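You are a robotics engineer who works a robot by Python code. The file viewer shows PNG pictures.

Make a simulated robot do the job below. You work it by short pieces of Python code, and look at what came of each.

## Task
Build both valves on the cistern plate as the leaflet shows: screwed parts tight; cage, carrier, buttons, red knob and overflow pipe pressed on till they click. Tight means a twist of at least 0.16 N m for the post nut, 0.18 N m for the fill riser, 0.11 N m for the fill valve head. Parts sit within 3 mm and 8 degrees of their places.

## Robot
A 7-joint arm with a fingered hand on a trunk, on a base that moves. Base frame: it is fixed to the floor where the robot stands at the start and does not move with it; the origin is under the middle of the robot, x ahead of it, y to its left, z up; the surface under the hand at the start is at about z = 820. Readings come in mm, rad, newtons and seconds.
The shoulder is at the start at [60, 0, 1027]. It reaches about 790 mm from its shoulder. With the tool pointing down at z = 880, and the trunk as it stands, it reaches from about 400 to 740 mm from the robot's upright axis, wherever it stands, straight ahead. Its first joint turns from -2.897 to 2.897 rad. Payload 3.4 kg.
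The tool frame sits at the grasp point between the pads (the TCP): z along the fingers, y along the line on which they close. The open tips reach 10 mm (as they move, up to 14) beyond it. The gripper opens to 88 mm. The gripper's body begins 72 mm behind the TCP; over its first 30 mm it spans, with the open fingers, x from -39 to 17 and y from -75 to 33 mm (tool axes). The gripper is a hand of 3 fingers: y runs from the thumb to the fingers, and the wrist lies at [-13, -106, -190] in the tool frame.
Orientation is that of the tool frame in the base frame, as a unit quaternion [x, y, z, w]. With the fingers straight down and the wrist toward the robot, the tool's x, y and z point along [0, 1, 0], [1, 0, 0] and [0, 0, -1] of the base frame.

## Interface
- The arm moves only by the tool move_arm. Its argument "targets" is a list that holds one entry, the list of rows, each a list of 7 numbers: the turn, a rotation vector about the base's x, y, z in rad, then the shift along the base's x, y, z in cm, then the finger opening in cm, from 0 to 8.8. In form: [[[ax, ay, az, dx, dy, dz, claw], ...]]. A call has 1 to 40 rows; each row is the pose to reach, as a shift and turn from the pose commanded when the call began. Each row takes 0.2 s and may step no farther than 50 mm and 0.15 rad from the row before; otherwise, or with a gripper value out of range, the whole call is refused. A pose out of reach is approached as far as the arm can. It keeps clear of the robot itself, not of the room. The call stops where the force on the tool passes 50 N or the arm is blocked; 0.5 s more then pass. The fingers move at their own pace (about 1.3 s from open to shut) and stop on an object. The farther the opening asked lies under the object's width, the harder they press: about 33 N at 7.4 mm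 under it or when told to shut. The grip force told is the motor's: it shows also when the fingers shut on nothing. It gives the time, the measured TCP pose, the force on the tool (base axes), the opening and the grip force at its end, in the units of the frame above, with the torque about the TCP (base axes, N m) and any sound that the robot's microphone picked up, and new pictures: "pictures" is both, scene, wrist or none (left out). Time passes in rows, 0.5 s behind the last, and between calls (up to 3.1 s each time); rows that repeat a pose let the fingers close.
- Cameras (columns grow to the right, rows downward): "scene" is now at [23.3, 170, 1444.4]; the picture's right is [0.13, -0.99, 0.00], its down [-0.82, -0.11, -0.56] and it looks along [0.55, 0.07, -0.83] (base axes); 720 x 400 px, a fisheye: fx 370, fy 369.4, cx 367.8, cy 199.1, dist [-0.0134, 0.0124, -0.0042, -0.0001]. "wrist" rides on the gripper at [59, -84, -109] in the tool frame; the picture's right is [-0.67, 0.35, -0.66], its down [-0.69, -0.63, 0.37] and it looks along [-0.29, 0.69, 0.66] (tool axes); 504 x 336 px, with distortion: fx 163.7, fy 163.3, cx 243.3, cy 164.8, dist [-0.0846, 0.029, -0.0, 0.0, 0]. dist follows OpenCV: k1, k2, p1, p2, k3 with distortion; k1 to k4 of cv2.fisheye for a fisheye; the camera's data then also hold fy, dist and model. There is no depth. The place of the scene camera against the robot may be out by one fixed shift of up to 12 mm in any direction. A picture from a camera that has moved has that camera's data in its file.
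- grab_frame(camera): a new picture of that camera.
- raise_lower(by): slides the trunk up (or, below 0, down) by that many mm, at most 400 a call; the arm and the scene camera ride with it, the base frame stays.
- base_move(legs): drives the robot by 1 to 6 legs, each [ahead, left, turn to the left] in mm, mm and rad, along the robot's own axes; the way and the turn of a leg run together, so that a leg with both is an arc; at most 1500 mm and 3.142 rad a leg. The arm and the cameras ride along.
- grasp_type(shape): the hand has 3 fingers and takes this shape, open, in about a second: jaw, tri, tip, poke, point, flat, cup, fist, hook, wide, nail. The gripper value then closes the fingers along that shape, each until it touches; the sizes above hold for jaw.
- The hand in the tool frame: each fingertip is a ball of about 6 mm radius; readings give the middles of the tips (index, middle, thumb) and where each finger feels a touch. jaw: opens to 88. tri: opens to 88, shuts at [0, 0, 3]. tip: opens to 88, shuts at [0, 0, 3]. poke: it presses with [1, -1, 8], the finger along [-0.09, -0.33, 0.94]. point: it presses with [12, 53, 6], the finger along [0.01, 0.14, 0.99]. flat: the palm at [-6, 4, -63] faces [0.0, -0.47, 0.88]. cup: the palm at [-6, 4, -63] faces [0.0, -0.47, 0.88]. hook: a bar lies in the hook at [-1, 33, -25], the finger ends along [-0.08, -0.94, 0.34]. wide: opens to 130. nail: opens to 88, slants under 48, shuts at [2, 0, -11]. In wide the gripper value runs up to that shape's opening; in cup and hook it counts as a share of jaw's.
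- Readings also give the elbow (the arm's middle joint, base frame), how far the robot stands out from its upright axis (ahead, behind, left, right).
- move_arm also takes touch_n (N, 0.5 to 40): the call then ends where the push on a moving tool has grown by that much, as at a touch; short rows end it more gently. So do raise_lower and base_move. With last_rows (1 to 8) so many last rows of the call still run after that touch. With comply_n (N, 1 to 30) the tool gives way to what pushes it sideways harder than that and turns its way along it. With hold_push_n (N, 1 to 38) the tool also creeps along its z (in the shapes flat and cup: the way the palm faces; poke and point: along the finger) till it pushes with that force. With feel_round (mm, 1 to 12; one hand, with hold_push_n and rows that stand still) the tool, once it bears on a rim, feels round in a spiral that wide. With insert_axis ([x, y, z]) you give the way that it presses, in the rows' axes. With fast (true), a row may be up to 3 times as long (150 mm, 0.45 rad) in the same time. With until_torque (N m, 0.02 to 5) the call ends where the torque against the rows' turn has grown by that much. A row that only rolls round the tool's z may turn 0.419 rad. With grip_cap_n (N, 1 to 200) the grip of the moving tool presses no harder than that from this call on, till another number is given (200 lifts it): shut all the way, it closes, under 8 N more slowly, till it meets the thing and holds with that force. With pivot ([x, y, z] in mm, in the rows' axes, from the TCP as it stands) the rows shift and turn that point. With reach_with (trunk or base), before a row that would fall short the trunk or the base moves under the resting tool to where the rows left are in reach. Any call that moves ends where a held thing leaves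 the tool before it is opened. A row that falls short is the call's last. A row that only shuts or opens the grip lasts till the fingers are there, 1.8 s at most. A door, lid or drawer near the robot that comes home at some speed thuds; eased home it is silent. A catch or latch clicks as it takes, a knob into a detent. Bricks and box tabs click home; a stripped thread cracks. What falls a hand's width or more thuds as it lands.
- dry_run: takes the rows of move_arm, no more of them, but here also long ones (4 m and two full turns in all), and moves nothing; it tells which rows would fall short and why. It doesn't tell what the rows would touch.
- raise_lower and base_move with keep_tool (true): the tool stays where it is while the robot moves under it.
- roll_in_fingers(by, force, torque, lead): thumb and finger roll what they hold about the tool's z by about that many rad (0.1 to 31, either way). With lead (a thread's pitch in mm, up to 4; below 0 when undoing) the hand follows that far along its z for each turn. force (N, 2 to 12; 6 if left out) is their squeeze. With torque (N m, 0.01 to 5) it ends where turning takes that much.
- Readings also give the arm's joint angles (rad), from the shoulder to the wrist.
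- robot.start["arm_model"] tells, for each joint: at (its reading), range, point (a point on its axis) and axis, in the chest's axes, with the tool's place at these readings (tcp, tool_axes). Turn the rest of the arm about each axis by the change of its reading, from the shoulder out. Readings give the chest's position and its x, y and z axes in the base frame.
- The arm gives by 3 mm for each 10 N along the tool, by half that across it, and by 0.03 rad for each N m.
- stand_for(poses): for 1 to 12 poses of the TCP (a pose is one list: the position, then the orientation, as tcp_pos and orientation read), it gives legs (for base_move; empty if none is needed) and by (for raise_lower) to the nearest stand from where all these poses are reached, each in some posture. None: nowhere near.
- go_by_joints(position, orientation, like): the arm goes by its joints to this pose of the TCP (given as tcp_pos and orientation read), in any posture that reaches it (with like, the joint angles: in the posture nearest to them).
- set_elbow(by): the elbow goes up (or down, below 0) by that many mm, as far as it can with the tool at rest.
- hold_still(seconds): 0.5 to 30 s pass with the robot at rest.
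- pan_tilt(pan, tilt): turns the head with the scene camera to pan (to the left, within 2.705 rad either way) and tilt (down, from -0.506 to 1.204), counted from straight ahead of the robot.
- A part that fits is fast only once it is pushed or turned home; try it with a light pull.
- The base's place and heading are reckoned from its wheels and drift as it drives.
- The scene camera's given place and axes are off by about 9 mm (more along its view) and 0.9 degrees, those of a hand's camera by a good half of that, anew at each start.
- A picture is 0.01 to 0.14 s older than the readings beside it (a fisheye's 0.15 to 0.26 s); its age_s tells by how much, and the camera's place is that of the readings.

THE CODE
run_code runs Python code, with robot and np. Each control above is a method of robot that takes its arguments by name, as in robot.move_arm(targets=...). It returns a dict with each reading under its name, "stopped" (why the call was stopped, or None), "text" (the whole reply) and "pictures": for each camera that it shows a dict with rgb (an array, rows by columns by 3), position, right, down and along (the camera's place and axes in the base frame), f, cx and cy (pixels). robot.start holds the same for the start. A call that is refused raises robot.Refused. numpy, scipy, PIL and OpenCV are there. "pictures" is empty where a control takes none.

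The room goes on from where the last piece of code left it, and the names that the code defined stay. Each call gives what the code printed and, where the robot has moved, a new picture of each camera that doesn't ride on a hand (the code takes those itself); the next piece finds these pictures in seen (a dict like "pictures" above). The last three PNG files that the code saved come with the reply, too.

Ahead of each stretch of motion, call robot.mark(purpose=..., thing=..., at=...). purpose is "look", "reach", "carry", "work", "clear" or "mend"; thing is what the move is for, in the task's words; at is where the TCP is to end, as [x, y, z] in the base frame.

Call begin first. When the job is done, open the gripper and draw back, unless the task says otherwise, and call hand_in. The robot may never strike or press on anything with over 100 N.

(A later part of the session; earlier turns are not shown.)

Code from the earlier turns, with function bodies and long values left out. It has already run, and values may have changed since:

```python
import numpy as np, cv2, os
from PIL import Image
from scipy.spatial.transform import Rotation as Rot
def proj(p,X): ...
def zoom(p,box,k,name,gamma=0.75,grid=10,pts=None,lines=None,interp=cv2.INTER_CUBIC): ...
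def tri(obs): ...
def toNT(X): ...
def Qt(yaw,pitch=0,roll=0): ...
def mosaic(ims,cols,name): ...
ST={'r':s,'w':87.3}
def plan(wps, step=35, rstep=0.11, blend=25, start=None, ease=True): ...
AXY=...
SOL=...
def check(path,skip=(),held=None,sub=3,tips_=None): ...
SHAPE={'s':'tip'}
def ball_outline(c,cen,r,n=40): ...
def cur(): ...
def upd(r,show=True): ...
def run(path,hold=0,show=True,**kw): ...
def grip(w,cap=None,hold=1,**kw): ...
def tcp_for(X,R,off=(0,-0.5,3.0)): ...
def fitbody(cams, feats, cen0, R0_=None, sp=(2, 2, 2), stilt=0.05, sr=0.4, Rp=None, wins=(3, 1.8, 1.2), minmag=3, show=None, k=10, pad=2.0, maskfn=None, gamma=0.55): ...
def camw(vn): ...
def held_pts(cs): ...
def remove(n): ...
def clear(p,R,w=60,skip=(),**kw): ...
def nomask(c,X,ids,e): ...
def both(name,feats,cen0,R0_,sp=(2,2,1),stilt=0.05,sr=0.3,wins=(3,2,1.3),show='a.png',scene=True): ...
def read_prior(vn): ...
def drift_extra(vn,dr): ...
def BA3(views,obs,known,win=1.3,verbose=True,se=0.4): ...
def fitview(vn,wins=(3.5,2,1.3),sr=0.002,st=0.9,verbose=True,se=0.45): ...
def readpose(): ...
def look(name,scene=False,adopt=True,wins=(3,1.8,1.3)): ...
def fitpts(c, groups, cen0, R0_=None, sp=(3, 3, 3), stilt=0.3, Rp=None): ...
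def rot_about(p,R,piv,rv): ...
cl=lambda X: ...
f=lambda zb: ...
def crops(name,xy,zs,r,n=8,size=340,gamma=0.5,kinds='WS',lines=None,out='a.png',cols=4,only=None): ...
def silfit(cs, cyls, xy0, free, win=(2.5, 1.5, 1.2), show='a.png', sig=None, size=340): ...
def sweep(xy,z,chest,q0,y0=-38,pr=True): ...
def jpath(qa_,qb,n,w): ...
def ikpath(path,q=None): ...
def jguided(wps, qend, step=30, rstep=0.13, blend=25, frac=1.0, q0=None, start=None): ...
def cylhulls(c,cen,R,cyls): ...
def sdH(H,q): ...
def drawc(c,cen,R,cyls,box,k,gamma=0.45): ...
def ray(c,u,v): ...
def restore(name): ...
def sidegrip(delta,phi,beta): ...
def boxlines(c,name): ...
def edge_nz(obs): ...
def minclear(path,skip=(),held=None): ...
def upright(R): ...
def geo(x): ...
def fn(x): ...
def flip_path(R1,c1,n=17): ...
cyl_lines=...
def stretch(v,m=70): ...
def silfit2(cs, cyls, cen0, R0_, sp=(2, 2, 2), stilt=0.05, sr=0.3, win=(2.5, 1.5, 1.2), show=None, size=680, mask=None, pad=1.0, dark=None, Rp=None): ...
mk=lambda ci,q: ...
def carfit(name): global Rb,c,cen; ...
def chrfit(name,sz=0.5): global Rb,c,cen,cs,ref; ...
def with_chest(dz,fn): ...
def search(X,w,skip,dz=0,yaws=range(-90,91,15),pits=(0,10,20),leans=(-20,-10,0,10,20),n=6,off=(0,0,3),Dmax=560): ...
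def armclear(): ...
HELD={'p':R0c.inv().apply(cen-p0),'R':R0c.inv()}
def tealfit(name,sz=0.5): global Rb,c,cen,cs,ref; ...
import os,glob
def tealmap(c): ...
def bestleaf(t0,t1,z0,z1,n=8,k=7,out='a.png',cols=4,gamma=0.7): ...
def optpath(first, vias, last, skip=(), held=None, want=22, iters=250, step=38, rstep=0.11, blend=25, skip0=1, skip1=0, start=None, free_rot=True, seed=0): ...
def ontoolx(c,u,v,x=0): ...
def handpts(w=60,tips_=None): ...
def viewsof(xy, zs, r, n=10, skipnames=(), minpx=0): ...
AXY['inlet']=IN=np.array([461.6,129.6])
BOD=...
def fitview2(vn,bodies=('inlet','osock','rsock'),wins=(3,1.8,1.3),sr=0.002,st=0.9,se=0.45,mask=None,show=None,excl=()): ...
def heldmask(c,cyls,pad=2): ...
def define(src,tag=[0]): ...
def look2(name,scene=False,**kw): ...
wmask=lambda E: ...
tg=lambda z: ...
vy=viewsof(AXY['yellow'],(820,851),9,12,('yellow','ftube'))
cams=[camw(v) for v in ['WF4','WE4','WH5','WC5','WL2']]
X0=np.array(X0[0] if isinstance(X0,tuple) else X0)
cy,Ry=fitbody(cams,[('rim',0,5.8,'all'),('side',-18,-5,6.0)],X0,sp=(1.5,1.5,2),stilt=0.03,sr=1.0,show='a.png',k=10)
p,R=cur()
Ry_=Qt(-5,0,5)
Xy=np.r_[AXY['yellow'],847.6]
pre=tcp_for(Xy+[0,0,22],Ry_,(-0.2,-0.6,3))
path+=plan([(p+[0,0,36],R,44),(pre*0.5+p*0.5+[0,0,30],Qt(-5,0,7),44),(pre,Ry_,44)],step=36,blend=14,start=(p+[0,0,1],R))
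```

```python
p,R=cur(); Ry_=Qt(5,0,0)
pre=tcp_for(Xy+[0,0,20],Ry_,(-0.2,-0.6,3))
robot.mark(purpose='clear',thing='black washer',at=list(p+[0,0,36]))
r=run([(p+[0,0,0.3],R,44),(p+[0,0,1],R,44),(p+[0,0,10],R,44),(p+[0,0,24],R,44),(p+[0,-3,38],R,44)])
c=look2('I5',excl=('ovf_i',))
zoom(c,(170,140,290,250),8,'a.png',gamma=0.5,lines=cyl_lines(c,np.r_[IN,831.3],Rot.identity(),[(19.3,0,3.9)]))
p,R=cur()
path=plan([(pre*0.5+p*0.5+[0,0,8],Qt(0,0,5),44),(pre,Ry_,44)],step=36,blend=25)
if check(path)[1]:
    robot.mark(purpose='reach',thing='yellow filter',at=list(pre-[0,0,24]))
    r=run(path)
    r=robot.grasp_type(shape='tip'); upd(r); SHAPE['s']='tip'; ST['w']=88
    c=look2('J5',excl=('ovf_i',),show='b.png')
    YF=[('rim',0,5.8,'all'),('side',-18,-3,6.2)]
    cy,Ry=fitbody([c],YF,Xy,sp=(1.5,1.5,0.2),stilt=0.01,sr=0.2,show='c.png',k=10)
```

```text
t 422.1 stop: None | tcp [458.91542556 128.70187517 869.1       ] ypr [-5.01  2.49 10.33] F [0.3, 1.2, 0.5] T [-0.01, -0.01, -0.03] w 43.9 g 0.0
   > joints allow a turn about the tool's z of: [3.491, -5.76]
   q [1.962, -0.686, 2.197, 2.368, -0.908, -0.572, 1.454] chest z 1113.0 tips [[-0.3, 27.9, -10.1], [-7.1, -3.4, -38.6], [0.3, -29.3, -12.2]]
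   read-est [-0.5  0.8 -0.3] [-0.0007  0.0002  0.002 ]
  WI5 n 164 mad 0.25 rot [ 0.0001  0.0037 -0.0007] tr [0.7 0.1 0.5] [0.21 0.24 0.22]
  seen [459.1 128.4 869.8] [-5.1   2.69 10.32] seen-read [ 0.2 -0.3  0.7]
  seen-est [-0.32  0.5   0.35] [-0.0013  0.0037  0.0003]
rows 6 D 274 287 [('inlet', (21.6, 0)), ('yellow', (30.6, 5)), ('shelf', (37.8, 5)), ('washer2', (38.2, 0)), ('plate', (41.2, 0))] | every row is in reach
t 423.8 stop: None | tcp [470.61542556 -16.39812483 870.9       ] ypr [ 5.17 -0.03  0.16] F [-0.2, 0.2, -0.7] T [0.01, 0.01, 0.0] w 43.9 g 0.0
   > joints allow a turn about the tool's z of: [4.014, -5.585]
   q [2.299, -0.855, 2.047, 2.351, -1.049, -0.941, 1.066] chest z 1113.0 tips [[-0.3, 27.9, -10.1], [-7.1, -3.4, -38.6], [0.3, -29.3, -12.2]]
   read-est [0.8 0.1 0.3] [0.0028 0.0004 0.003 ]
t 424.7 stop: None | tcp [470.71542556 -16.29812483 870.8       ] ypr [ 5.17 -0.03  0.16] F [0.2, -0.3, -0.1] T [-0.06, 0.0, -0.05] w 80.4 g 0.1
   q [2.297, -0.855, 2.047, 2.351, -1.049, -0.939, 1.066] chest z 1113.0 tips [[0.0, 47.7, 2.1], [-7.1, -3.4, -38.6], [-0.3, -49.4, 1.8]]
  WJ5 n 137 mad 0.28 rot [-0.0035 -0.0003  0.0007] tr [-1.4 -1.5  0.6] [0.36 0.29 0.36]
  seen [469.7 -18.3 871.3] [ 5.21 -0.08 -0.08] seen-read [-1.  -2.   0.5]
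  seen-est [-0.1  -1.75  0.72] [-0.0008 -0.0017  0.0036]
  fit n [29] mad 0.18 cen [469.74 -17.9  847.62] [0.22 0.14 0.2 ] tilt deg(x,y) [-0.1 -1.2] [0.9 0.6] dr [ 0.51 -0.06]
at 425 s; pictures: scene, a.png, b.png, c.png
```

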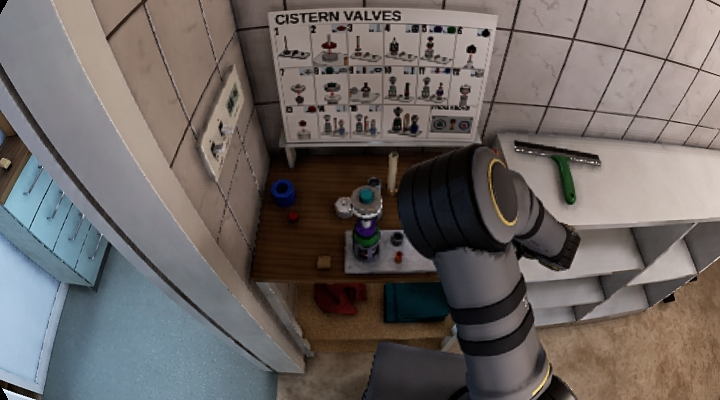

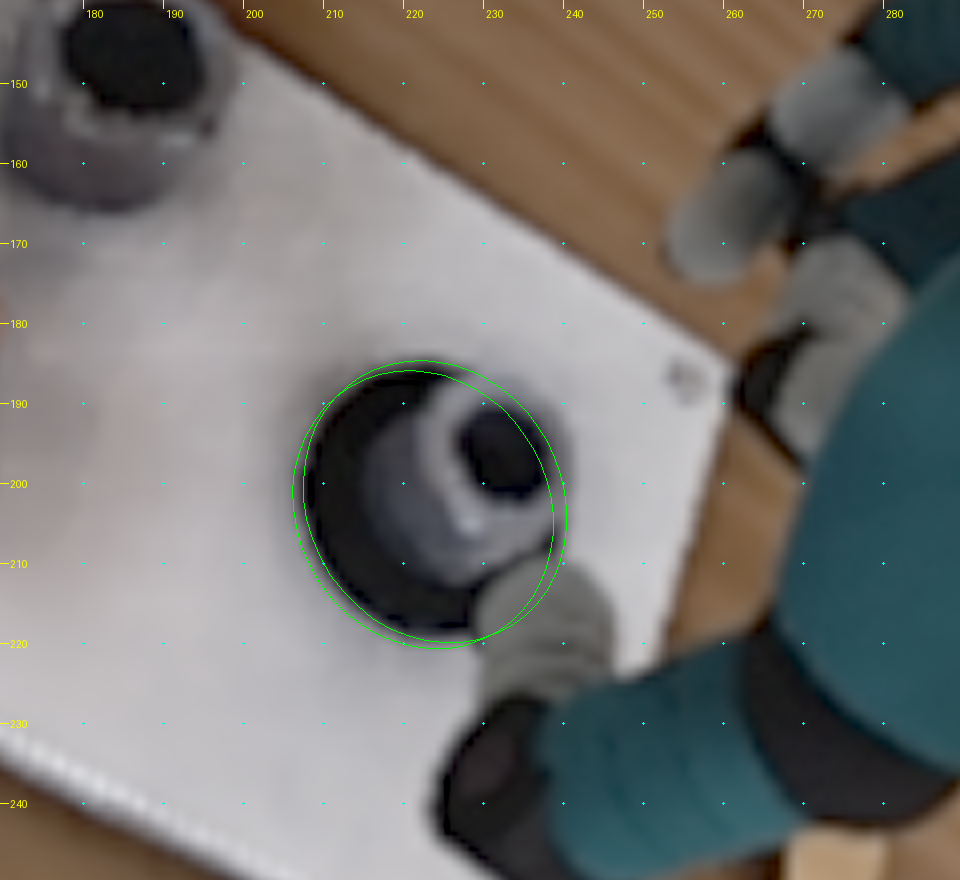

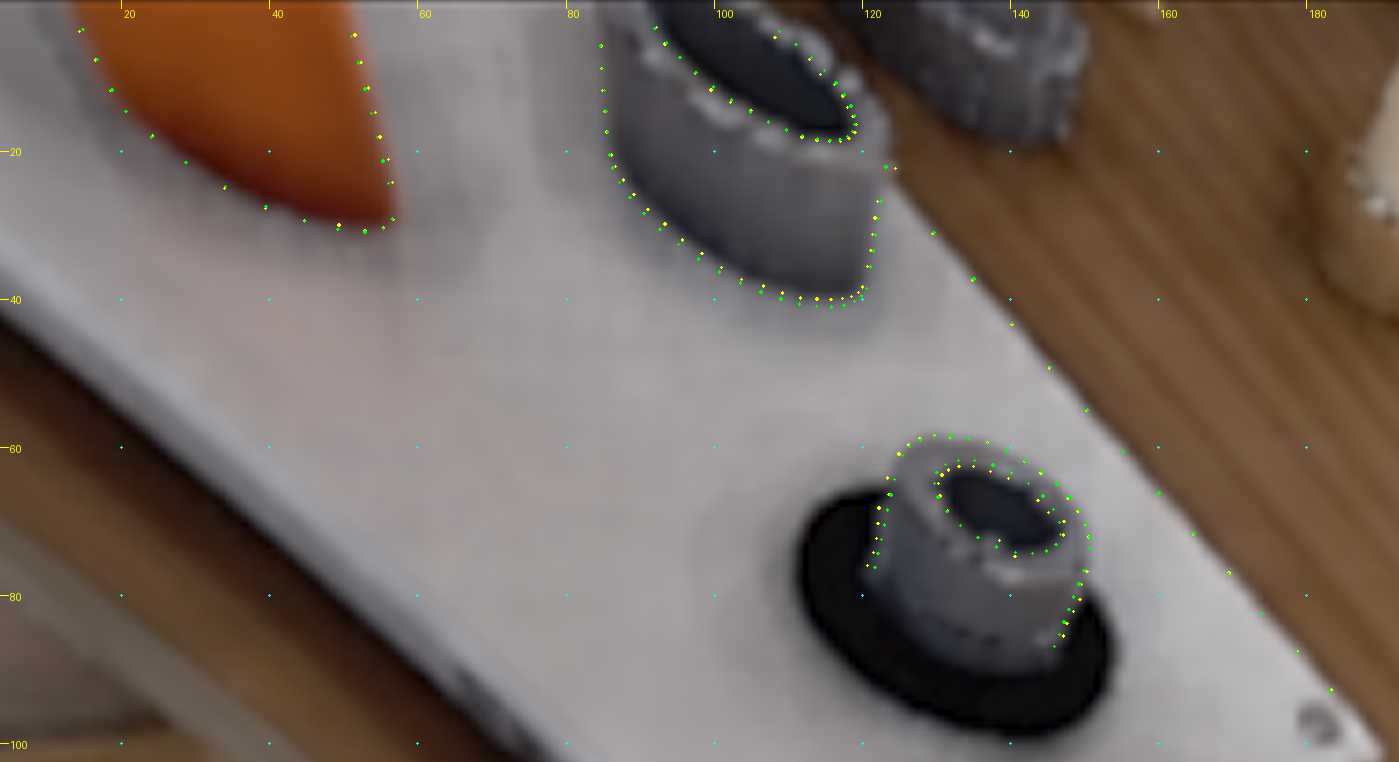

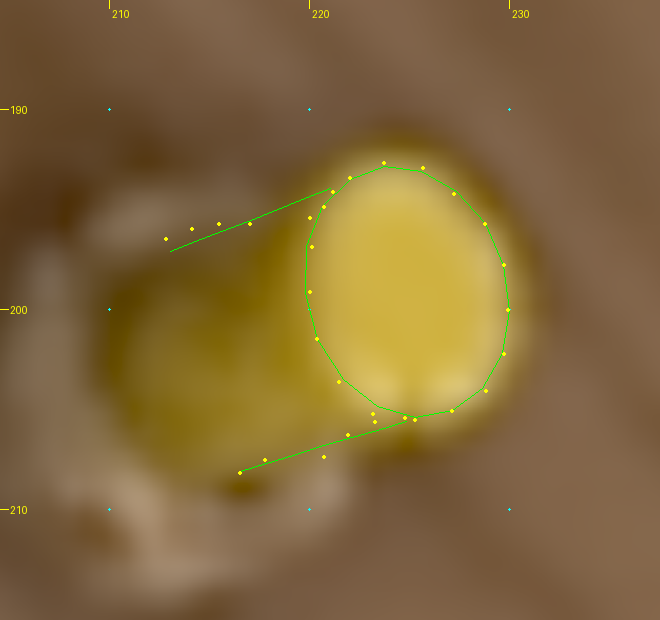

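```python
BOD['inlet']=[('side',838,851,10.7),('rim',853.7,10.5,'far')]; BOD['washer2']=[('rim',831.4,19.3,'near')]
Xy=np.array([469.6,-17.6,847.6]); G=tcp_for(Xy-[0,0,5],Ry_,(-0.2,-0.6,3))
p,R=cur()
path=[(G+[0,0,19],Ry_,66),(G+[0,0,12],Ry_,46),(G+[0,0,6],Ry_,30),(G+[0,0,2],Ry_,24),(G,Ry_,24)]
r=run(path,hold=2)
c=look2('K5',excl=('ovf_i',)); p,R=cur()
cy,Ry=fitbody([c],YF,Xy,sp=(1.5,1.5,0.2),stilt=0.01,sr=0.2,show='c.png',k=10,pad=0.5)
print('in tool',R.inv().apply(cy-p).round(2))
tips=np.array(ST['r']['fingertips'])
zoom(c,(215,165,275,225),14,'a.png',gamma=0.6,lines=[ball_outline(c,p+R.apply(t),5.5) for t in tips[[0,2]]] if 0 else None,pts=proj(c,p+R.apply(tips[[0,2]])))
```

```text
t 426.8 stop: None | tcp [470.51542556 -16.39812483 844.6       ] ypr [ 5.17 -0.03  0.16] F [0.0, -0.4, -0.3] T [-0.04, 0.04, 0.01] w 23.1 g 0.1
   > mean force: [-0.07, -0.03, 0.03]
   > joints allow a turn about the tool's z of: [4.014, -5.411]
   q [2.346, -0.939, 2.131, 2.328, -0.942, -0.967, 1.012] chest z 1113.0 tips [[1.3, 12.9, 2.5], [-7.9, -3.8, -40.8], [0.0, -18.2, 2.7]]
   read-est [ 0.4  0.8 -1. ] [0.0028 0.0004 0.003 ]
  WK5 n 78 mad 0.28 rot [-0.0039 -0.0005  0.0003] tr [ 0.2  0.6 -0.1] [0.45 0.46 0.48]
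  seen [470.5 -15.9 844.4] [ 5.21 -0.01 -0.08] seen-read [ 0.   0.5 -0.2]
  seen-est [ 0.41  1.35 -1.15] [-0.0013 -0.0005  0.0037]
  fit n [17] mad 0.1 cen [469.78 -16.74 847.61] [0.25 0.17 0.2 ] tilt deg(x,y) [-0.1  0. ] [0.5 0.6] dr [ 0.43 -0.06]
in tool [-0.6  -0.98 -3.16]
at 427 s; pictures: scene, c.png, a.png
```

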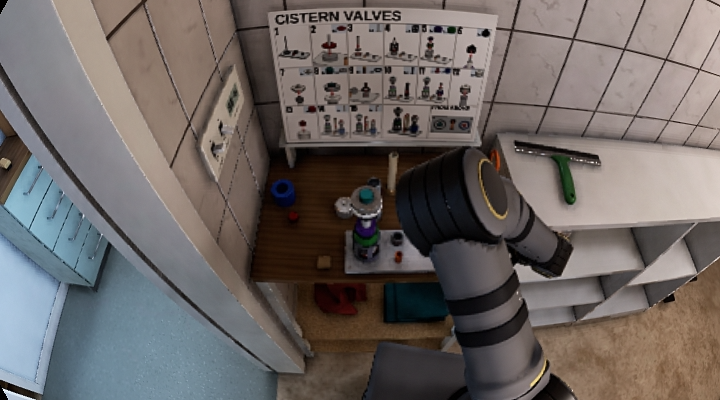

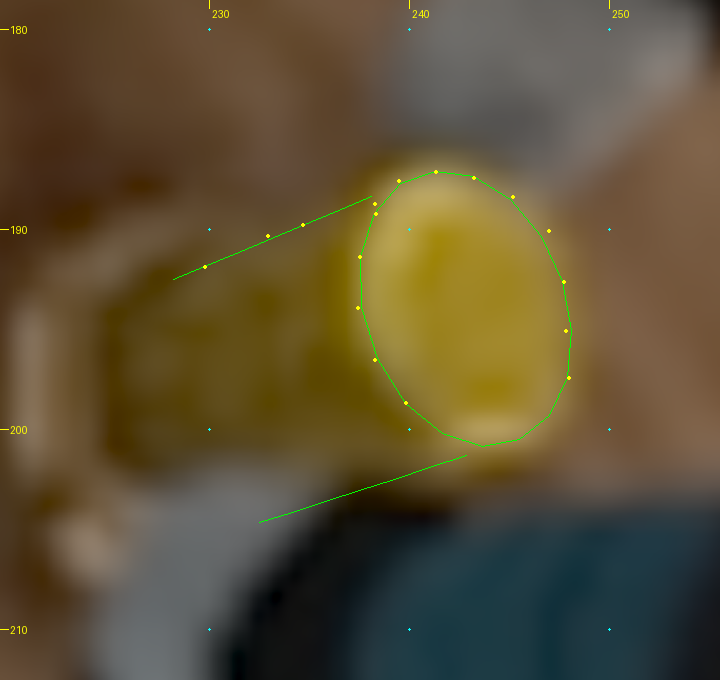

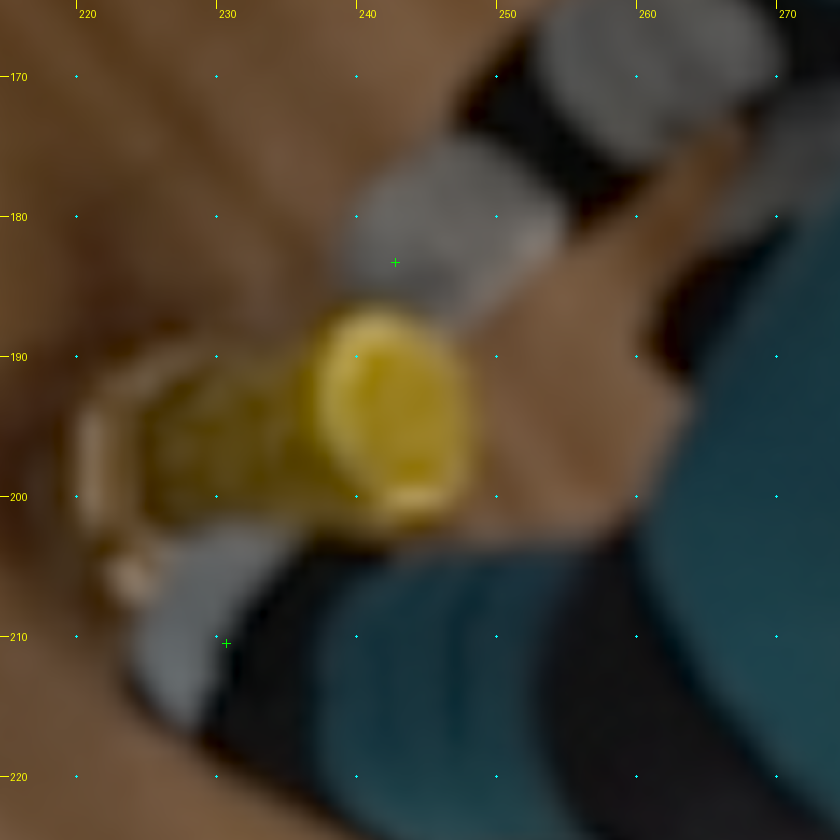

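```python
p,R=cur()
r=grip(3,cap=2.5,hold=2)
print(r['touch'])
if r.get('touch') and r['touch'][0] is not None and r['touch'][2] is not None:
    robot.mark(purpose='carry',thing='yellow filter',at=list(p+[0,0,20]))
    r=run([(p+[0,0,z],R,3) for z in (3,8,14,20)])
c=look2('L5',excl=('ovf_i',)); p,R=cur()
YC=[(6.2,-28,0)]
cy,Ry=fitbody([c],[('rim',0,6.2,'all'),('side',-26,-3,6.15)],p+R.apply([-0.3,-0.6,-3.2]),sp=(0.7,0.5,0.4),stilt=0.06,sr=0.2,show='c.png',k=10,pad=0.5,Rp=R)
print('in tool',R.inv().apply(cy-p).round(2),(R.inv()*Ry).apply([0,0,1]).round(3))
zoom(c,(205,165,275,225),12,'a.png',gamma=0.6,lines=cyl_lines(c,cy,Ry,YC))
```

```text
t 428.1 stop: None | tcp [470.51542556 -16.29812483 844.9       ] ypr [ 5.17 -0.03  0.16] F [-0.1, -0.3, 1.9] T [-0.01, 0.0, 0.02] w 4.3 g 2.6
   > mean force: [0.2, -0.16, 0.04]
   > touch: [[-0.2, 4.6, 3.9], -, [0.6, -7.8, 3.2]]
   > joints allow a turn about the tool's z of: [4.014, -5.411]
   q [2.346, -0.939, 2.131, 2.328, -0.942, -0.967, 1.012] chest z 1113.0 tips [[1.1, 7.8, 3.5], [-6.2, -3.0, -41.5], [0.3, -13.2, 3.3]]
   read-est [-0.  -0.4  0.5] [ 0.0041  0.001  -0.0006]
[[-0.2, 4.6, 3.9], None, [0.6, -7.8, 3.2]]
t 429.4 stop: None | tcp [469.51542556 -15.69812483 863.6       ] ypr [ 5.17 -0.03  0.16] F [-0.1, 0.1, -0.5] T [0.0, 0.0, 0.01] w 4.1 g 2.8
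   > touch: [[0.3, 4.5, 4.5], -, [1.4, -7.7, 2.9]]
   > joints allow a turn about the tool's z of: [4.014, -5.585]
   q [2.307, -0.874, 2.07, 2.349, -1.019, -0.944, 1.052] chest z 1113.0 tips [[1.1, 7.8, 3.5], [-7.2, -3.1, -42.9], [0.3, -13.2, 3.3]]
   read-est [-1.   0.2 -0.8] [ 0.0041  0.001  -0.0006]
  WL5 n 122 mad 0.28 rot [-0.0037 -0.0009  0.0023] tr [-0.8 -0.5  1.2] [0.36 0.3  0.37]
  seen [469.3 -17.  865. ] [ 5.24 -0.07 -0.06] seen-read [-0.2 -1.3  1.4]
  seen-est [-1.24 -1.17  0.59] [ 0.0006 -0.0009  0.0006]
  fit n [21] mad 0.1 cen [468.42 -17.65 868.06] [0.4  0.21 0.39] tilt deg(x,y) [0.7 1.5] [0.9 2.1] dr [ 0.04 -0.07]
in tool [-0.31 -1.   -3.02] [ 0.02   0.022 -1.   ]
at 429 s; pictures: scene, c.png, a.png
```

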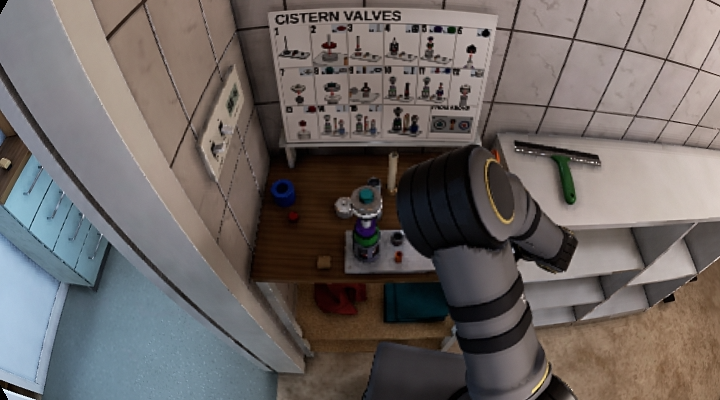

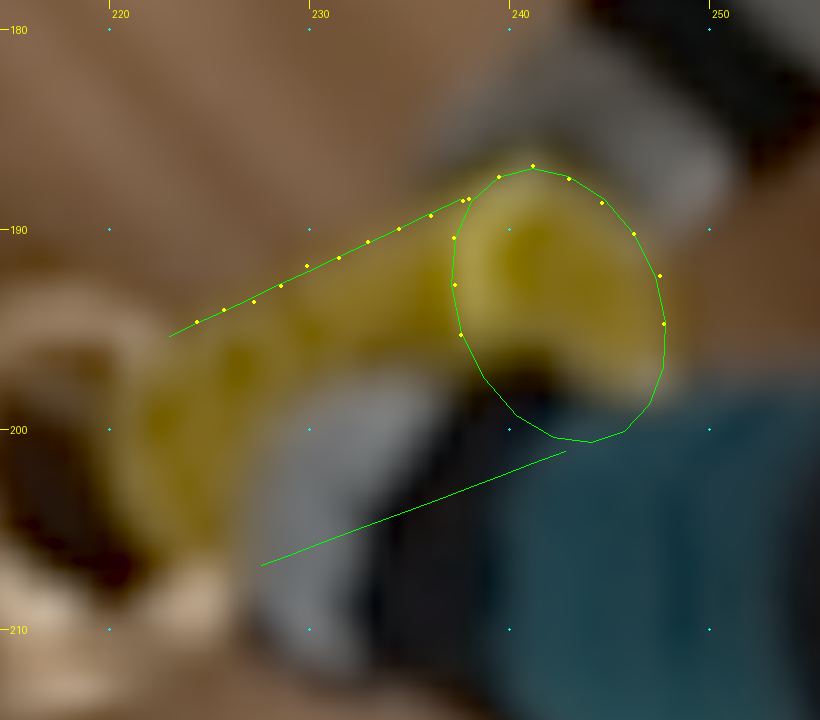

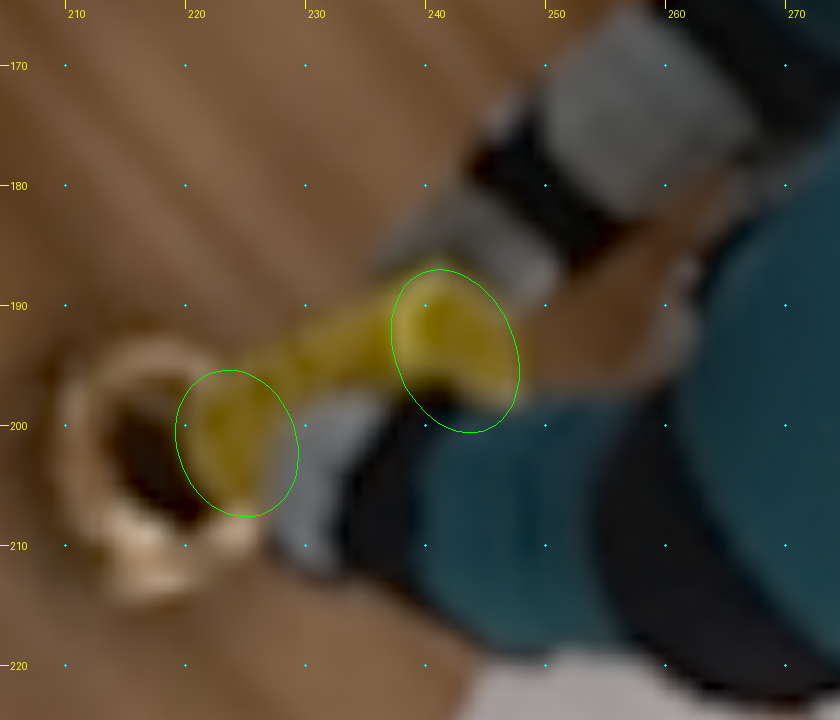

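```python
remove('yellow')
HELD['p']=R.inv().apply(cy-p); HELD['R']=R.inv()*Ry; LY=26.6
R2=Qt(0,0,0)
def tcp_bot(X,R,L): return np.array(X,float)-R.apply(HELD['p']+HELD['R'].apply([0,0,-L]))
pre=tcp_bot(np.r_[IN,853.7+5],R2,LY); hp=held_pts([(6.2,-LY,0)])
path=plan([(p+[0,18,24],R,3),(pre+[0,-12,6],R2,3),(pre,R2,3)],step=26,blend=18)
cl_,ok=check(path,held=hp)
if ok and cl_>3:
    robot.mark(purpose='carry',thing='yellow filter',at=list(pre))
    r=run(path,hold=1)
    m0=heldmask(camw('WL5'),[(6.2,-LY,0)],1.5)
    c=look2('M5',excl=('ovf_i','inlet_i'),mask=m0,bodies=('inlet','osock','rsock','washer2'),show='b.png'); p,R=cur()
    def yfit(c):
        p,R=c['pose']
        cy,Ry=fitbody([c],[('rim',0,6.2,'all'),('side',-25,-3,6.15),('rim',-LY,6.0,'near')],p+R.apply(HELD['p']),R*HELD['R'],sp=(0.5,0.4,0.4),stilt=0.04,sr=0.2,show='c.png',k=10,pad=0.5,Rp=R)
        print('in tool',R.inv().apply(cy-p).round(2),(R.inv()*Ry).apply([0,0,1]).round(3),'top',(cy-[*IN,0]).round(2),'bottom',(cy-Ry.apply([0,0,LY])-[*IN,0]).round(2)); return cy,Ry
    cy,Ry=yfit(c)
    zoom(c,(195,170,265,230),12,'a.png',gamma=0.6,lines=cyl_lines(c,np.r_[IN,853.6],Rot.identity(),[(10.7,-0.1,0),(7,-0.1,0)]))
```

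```text
rows 8 D 272 286 [('inlet', (4.7, 7)), ('ysock', (17.7, 0)), ('washer2', (23.2, 7)), ('table', (23.9, 0)), ('plate', (26.2, 7))] | every row is in reach
t 431.6 stop: None | tcp [462.41542556 132.60187517 880.9       ] ypr [-0.3  -0.11  0.23] F [0.8, 0.3, 0.4] T [-0.01, -0.02, 0.01] w 4.1 g 2.9
   > touch: [[0.0, 4.4, 3.5], -, [0.8, -8.4, 4.1]]
   > joints allow a turn about the tool's z of: [3.491, -5.934]
   q [1.775, -0.703, 2.098, 2.372, -0.869, -0.456, 1.36] chest z 1113.0 tips [[1.1, 7.8, 3.5], [-7.2, -3.1, -42.9], [0.3, -13.2, 3.3]]
   read-est [-0.5  1.8 -1.4] [ 0.0044 -0.0009 -0.0053]
  WM5 n 185 mad 0.37 rot [ 0.0006  0.0021 -0.004 ] tr [-0.   0.3 -0.2] [0.2  0.24 0.2 ]
  seen [462.  132.  880.7] [-0.56  0.02  0.21] seen-read [-0.4 -0.6 -0.2]
  seen-est [-0.99  1.25 -1.62] [ 0.0035  0.0012 -0.0097]
  fit n [25] mad 0.11 cen [460.96 131.42 883.52] [0.31 0.23 0.33] tilt deg(x,y) [1.1 1. ] [0.7 0.8] dr [-0.16 -0.11  0.03]
in tool [-0.35 -1.11 -2.87] [ 0.016  0.023 -1.   ] top [ -0.64   1.82 883.52] bottom [ -1.17   1.37 856.93]
at 432 s; pictures: scene, b.png, c.png, a.png
```

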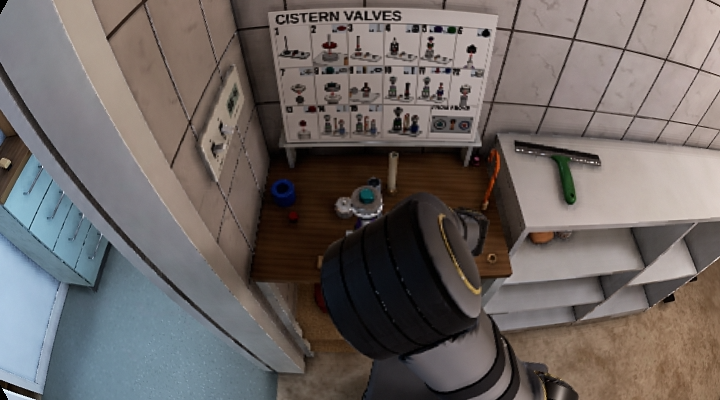

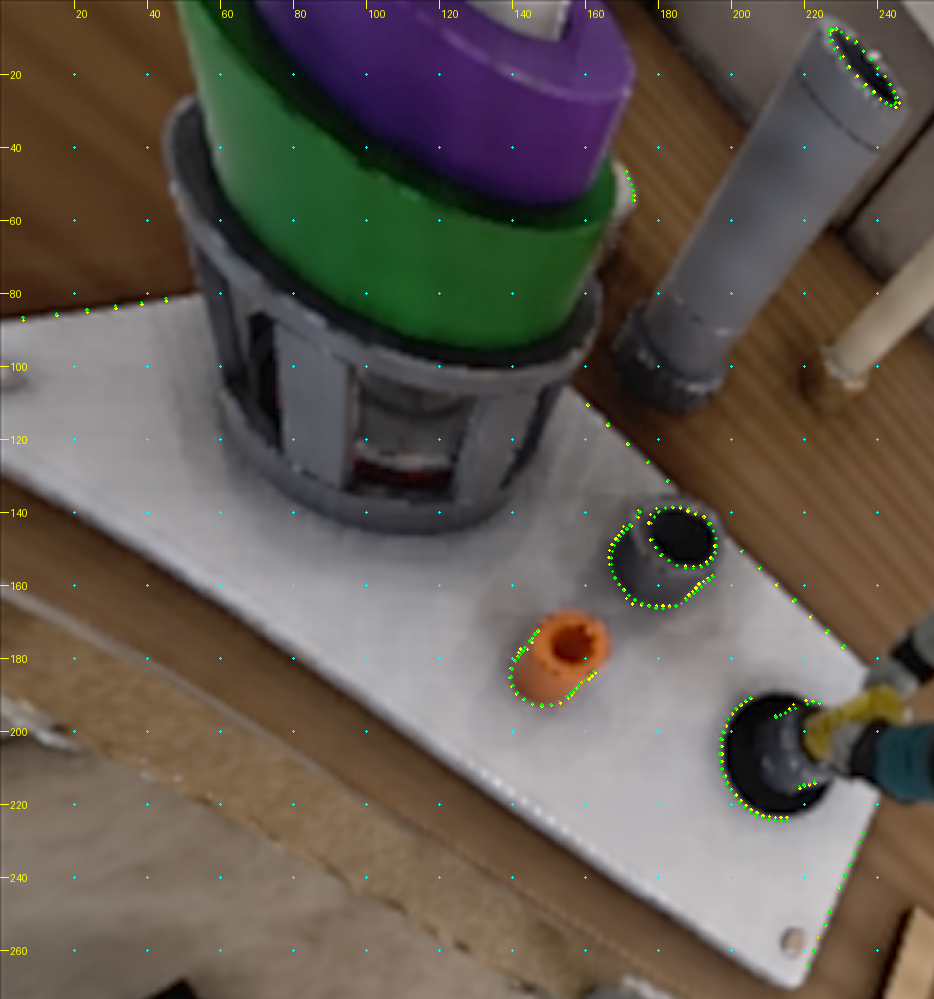

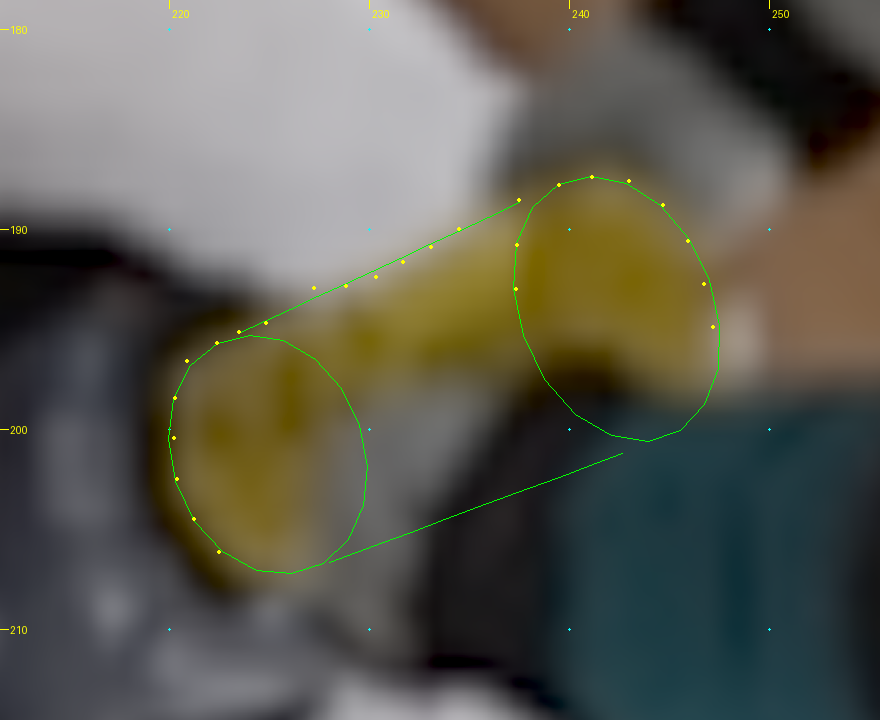

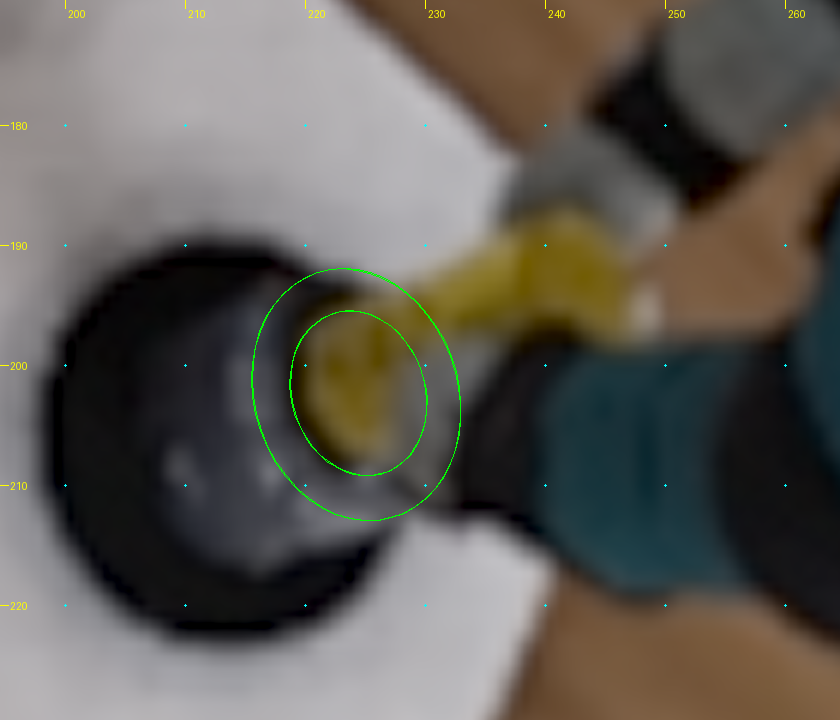

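```python
HELD['p']=R.inv().apply(cy-p); HELD['R']=R.inv()*Ry
R2=Qt(0,0,0)*Rot.identity(); R2=R
tg=lambda z:tcp_bot(np.r_[IN+[-0.2,0.1],z],R2,LY)
robot.mark(purpose='carry',thing='yellow filter',at=list(tg(838)))
path=[(tg(z),R2,3) for z in [856.8,855.8,854.5,853.2,852,850.5,848.5,846]]
r=run(path,touch_n=2.4)
c=look2('N5',excl=('ovf_i','inlet_i'),mask=m0,bodies=('inlet','osock','rsock','washer2')); p,R=cur()
cy,Ry=yfit(c)
zoom(c,(195,170,265,230),12,'a.png',gamma=0.6,lines=cyl_lines(c,np.r_[IN,853.6],Rot.identity(),[(10.7,-0.1,0),(7,-0.1,0)]))
```

```text
t 433.5 stop: stopped in row 7: the force on the tool changed by as much as was asked; the commanded pose now lies on the row's line, as far along as the tool got | tcp [464.51542556 131.60187517 876.9       ] ypr [-0.14 -0.11  0.23] F [-0.2, 0.5, 0.5] T [0.01, -0.02, -0.01] w 6.9 g 2.4
   > touch: [[0.9, 3.7, 3.3], -, [1.6, -7.1, 3.1]]
   > joints allow a turn about the tool's z of: [3.491, -5.934]
   > stopped in row 7: the force on the tool changed by as much as was asked; the commanded pose now lies on the row's line, as far along as the tool got
   q [1.787, -0.723, 2.107, 2.365, -0.855, -0.471, 1.356] chest z 1113.0 tips [[1.8, 7.0, 2.7], [-6.7, -2.6, -44.1], [0.8, -13.9, 3.2]]
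  WN5 n 175 mad 0.34 rot [ 0.001   0.0022 -0.0053] tr [-0.2  0.1 -0.1] [0.2  0.23 0.2 ]
  seen [463.6 131.2 877.1] [-0.49  0.05  0.31] seen-read [-0.9 -0.4  0.2]
  seen-est [-0.93 -0.37  0.18] [ 0.0008  0.0029 -0.006 ]
  fit n [29] mad 0.21 cen [463.09 130.54 880.46] [0.52 0.31 0.54] tilt deg(x,y) [ 6.5 -2.9] [0.8 1.2] dr [-0.28  0.53  0.06]
in tool [-0.55 -0.63 -3.38] [-0.068  0.099 -0.993] top [  1.49   0.94 880.46] bottom [ -1.51   2.29 854.06]
at 434 s; pictures: scene, c.png, a.png
```

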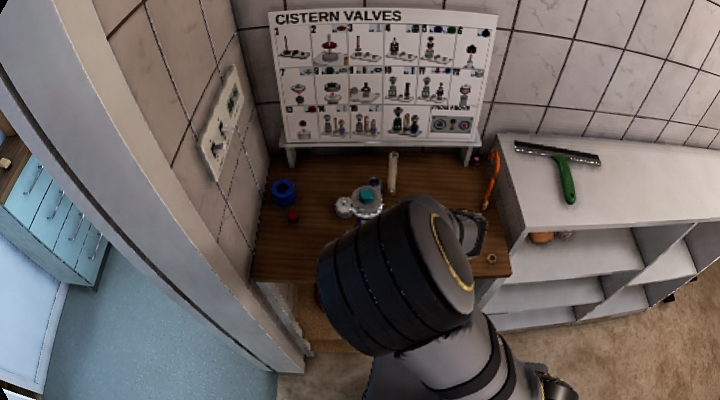

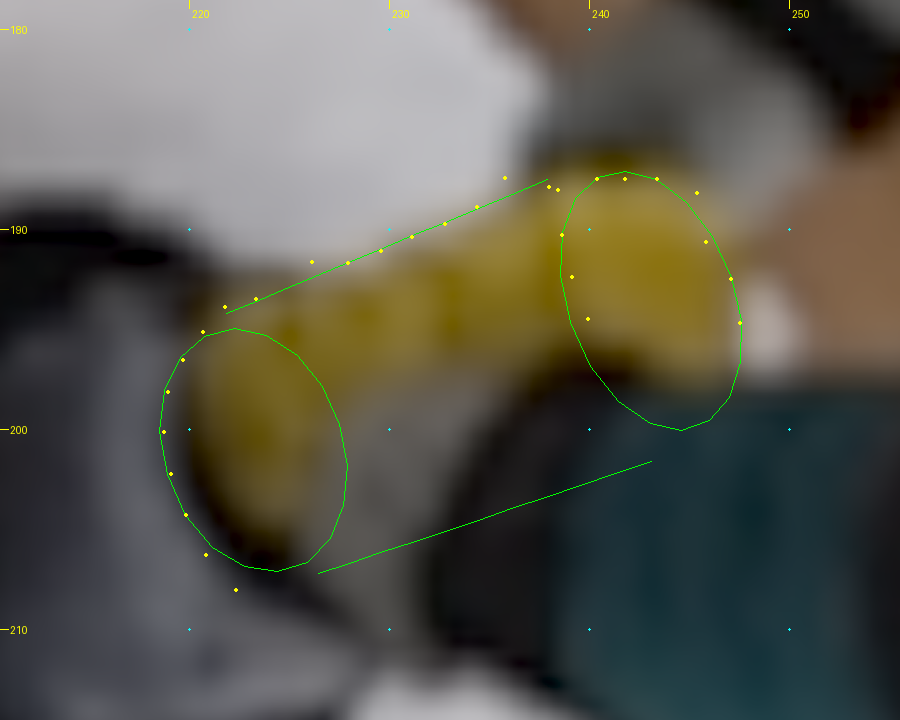

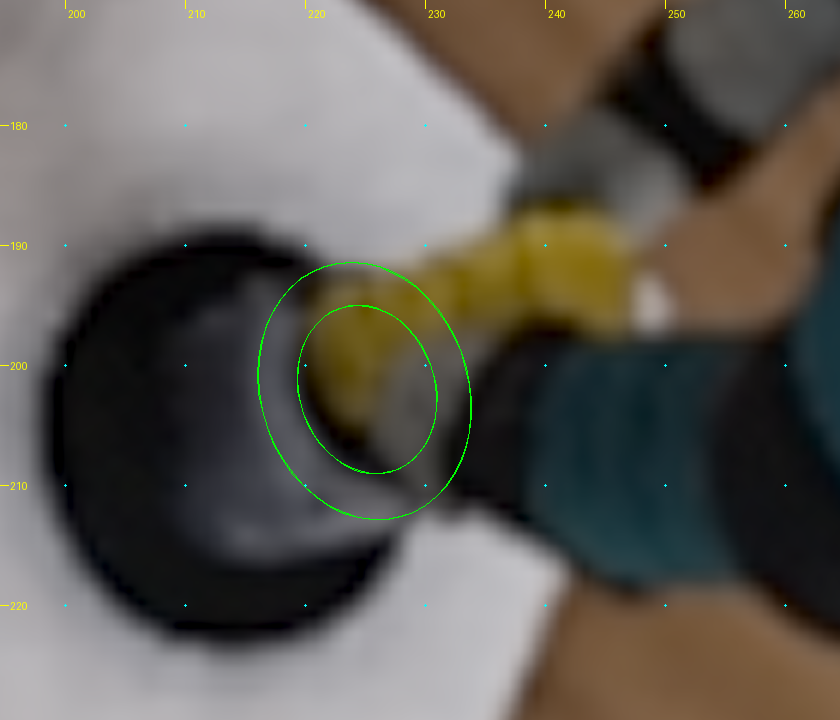

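```python
def ymap(c):
    rgb=np.asarray(c['rgb'],float); m=((rgb[...,0]+rgb[...,1])/2-rgb[...,2])/(rgb.mean(2)+10)
    g=(rgb[...,1]-rgb[...,2])/(rgb.mean(2)+10)
    return g
ims=[]
for vn in ['WM5','WN5']:
    c=camw(vn); g=ymap(c); c2=dict(c); c2['rgb']=np.dstack([np.clip(g*200,0,255)]*3)
    p,R=c['pose']
    cy,Ry=silfit2([c2],[(6.2,-LY,0)],p+R.apply([-0.2,-1.2,-3]),R*Rot.from_rotvec([np.pi,0,0]),sp=(0.5,0.5,0.4),stilt=0.06,sr=0.2,mask=lambda ci,q:(q[:,1]<195.5)|(q[:,0]<225),Rp=R,show=vn+'.png')
    print('in tool',R.inv().apply(cy-p).round(2),(R.inv()*Ry).apply([0,0,1]).round(3),'top',(cy-[*IN,0]).round(2),'bottom',(cy-Ry.apply([0,0,LY])-[*IN,0]).round(2))
    ims.append(Image.open(vn+'.png').copy()); os.remove(vn+'.png')
mosaic(ims,2,'a.png')
```

```text
n [35] cen [461.23 132.03 883.76] axis [0.108 0.014 0.994] dr 0.16 sd [0.51 0.26 0.37 0.03 0.02 0.19] mad 0.24
in tool [ 0.19 -0.72 -3.1 ] [-0.006  0.108 -0.994] top [ -0.37   2.43 883.76] bottom [ -3.25   2.07 857.31]
  n [36] cen [463.38 131.6  880.17] axis [ 0.032 -0.     0.999] dr -0.05 sd [0.56 0.27 0.4  0.03 0.02 0.16] mad 0.28
in tool [ 0.42 -0.12 -3.09] [-0.002  0.03  -1.   ] top [  1.78   2.   880.17] bottom [  0.93   2.   853.58]
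at 434 s; pictures: a.png
```

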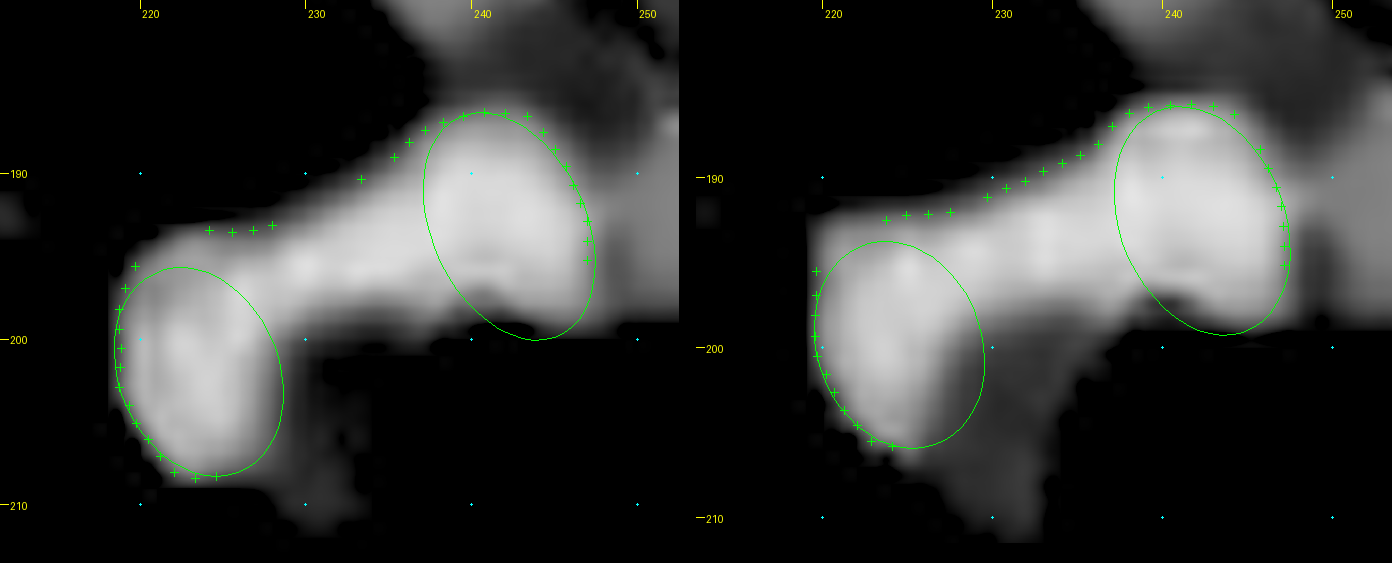

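```python
p,R=cur()
d=np.array([-1.2,-1.7,0])
r=run([(p+d*0.3+[0,0,1.5],R,3),(p+d+[0,0,2],R,3)],hold=1)
c=look2('O5',excl=('ovf_i','inlet_i'),mask=m0,bodies=('inlet','osock','rsock','washer2')); p,R=cur()
cy,Ry=yfit(c)
zoom(c,(205,180,255,220),18,'a.png',gamma=0.6,lines=cyl_lines(c,np.r_[IN,853.6],Rot.identity(),[(10.7,-0.1,0)])+cyl_lines(c,np.r_[IN,cy[2]],Rot.identity(),[(6.2,-LY,0)]))
```

```text
t 434.3 stop: None | tcp [462.91542556 128.90187517 878.8       ] ypr [-0.14 -0.11  0.23] F [-0.1, 0.1, -0.5] T [0.01, -0.02, -0.01] w 6.9 g 2.3
   > touch: [[1.2, 3.9, 3.6], -, [1.2, -8.1, 2.4]]
   > joints allow a turn about the tool's z of: [3.491, -5.934]
   q [1.785, -0.714, 2.098, 2.372, -0.862, -0.471, 1.353] chest z 1113.0 tips [[1.8, 7.0, 2.7], [-6.7, -2.6, -44.1], [0.8, -13.9, 3.2]]
   read-est [ 0.5 -0.6 -0.3] [-0.0008 -0.0029  0.006 ]
  WO5 n 186 mad 0.36 rot [ 0.0012  0.0029 -0.0028] tr [0.  0.5 0.1] [0.21 0.24 0.21]
  seen [462.9 129.  878.5] [-0.39  0.03  0.32] seen-read [-0.1  0.1 -0.3]
  seen-est [ 0.48 -0.55 -0.55] [ 0.0002 -0.0003  0.0018]
  fit n [27] mad 0.14 cen [461.94 128.45 881.4 ] [0.3  0.21 0.31] tilt deg(x,y) [-1.8 -1.4] [0.7 0.8] dr [-0.09 -0.   -0.05]
in tool [-0.31 -1.01 -2.88] [-0.011 -0.036 -0.999] top [  0.34  -1.15 881.4 ] bottom [  1.16  -0.51 854.82]
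at 434 s; pictures: scene, c.png, a.png
```

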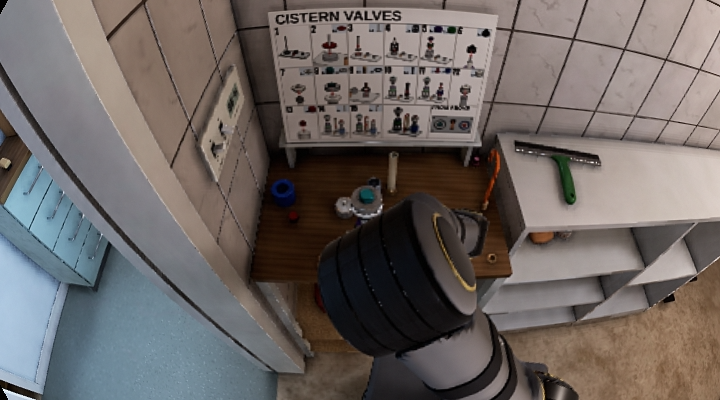

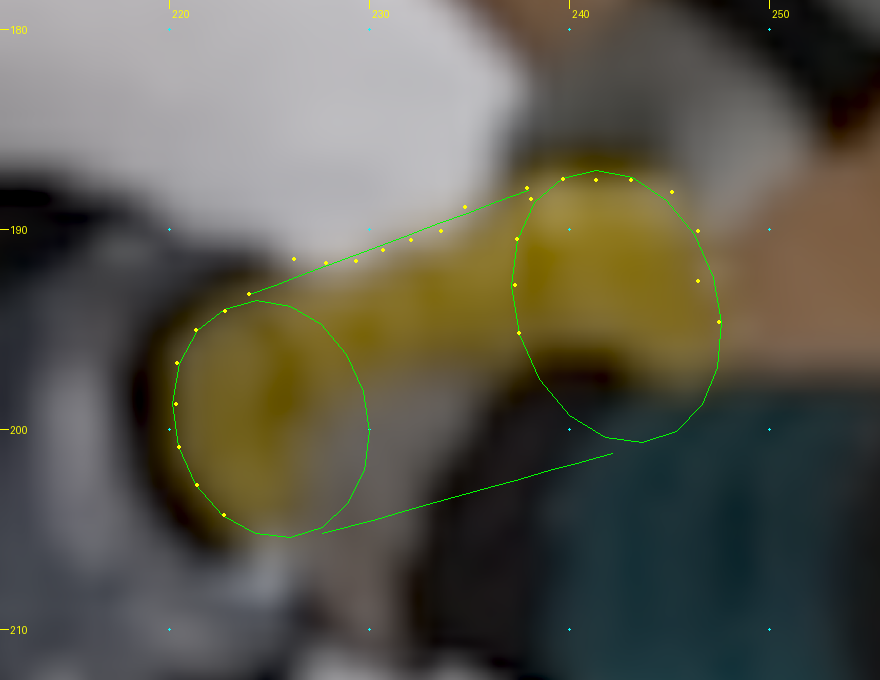

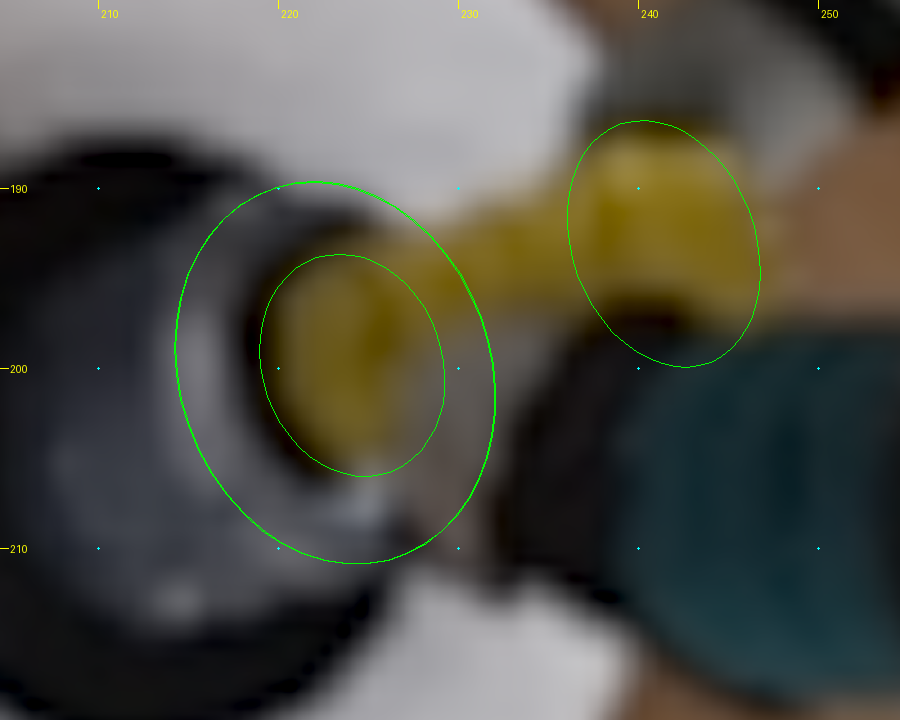

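```python
p,R=cur()
d=np.array([-1.3,0.4,0])
path=[(p+d+[0,0,-z],R,3) for z in [0,1,2.2,3.5,5,7,9.5,12,14.5]]
r=run(path,touch_n=2.4)
c=look2('P5',excl=('ovf_i','inlet_i'),mask=m0,bodies=('inlet','osock','rsock','washer2')); p,R=cur()
zoom(c,(205,175,265,225),14,'a.png',gamma=0.6,lines=cyl_lines(c,np.r_[IN,853.6],Rot.identity(),[(10.7,-0.1,0)])+cyl_lines(c,np.r_[IN,p[2]+3],Rot.identity(),[(6.2,-0.1,0)]))
```

```text
t 436.5 stop: None | tcp [462.21542556 130.80187517 866.        ] ypr [-0.14 -0.11  0.23] F [0.1, -0.4, 1.1] T [0.01, 0.0, 0.0] w 6.9 g 2.5
   > touch: [[1.1, 4.1, 2.9], -, [0.5, -7.0, 2.6]]
   > joints allow a turn about the tool's z of: [3.491, -5.934]
   q [1.798, -0.782, 2.128, 2.361, -0.796, -0.513, 1.335] chest z 1113.1 tips [[1.8, 7.0, 2.7], [-6.7, -2.6, -44.1], [0.8, -13.9, 3.2]]
   read-est [0.7 1.4 2. ] [-0.001  -0.0026  0.0042]
  WP5 n 149 mad 0.36 rot [ 0.0039  0.003  -0.0074] tr [ 0.5 -0.2 -0.7] [0.2  0.23 0.2 ]
  seen [462.2 129.7 865.1] [-0.66  0.06  0.5 ] seen-read [-0.  -1.1 -0.9]
  seen-est [0.61 0.33 1.03] [ 0.0029  0.0013 -0.0048]
at 437 s; pictures: scene, a.png
```

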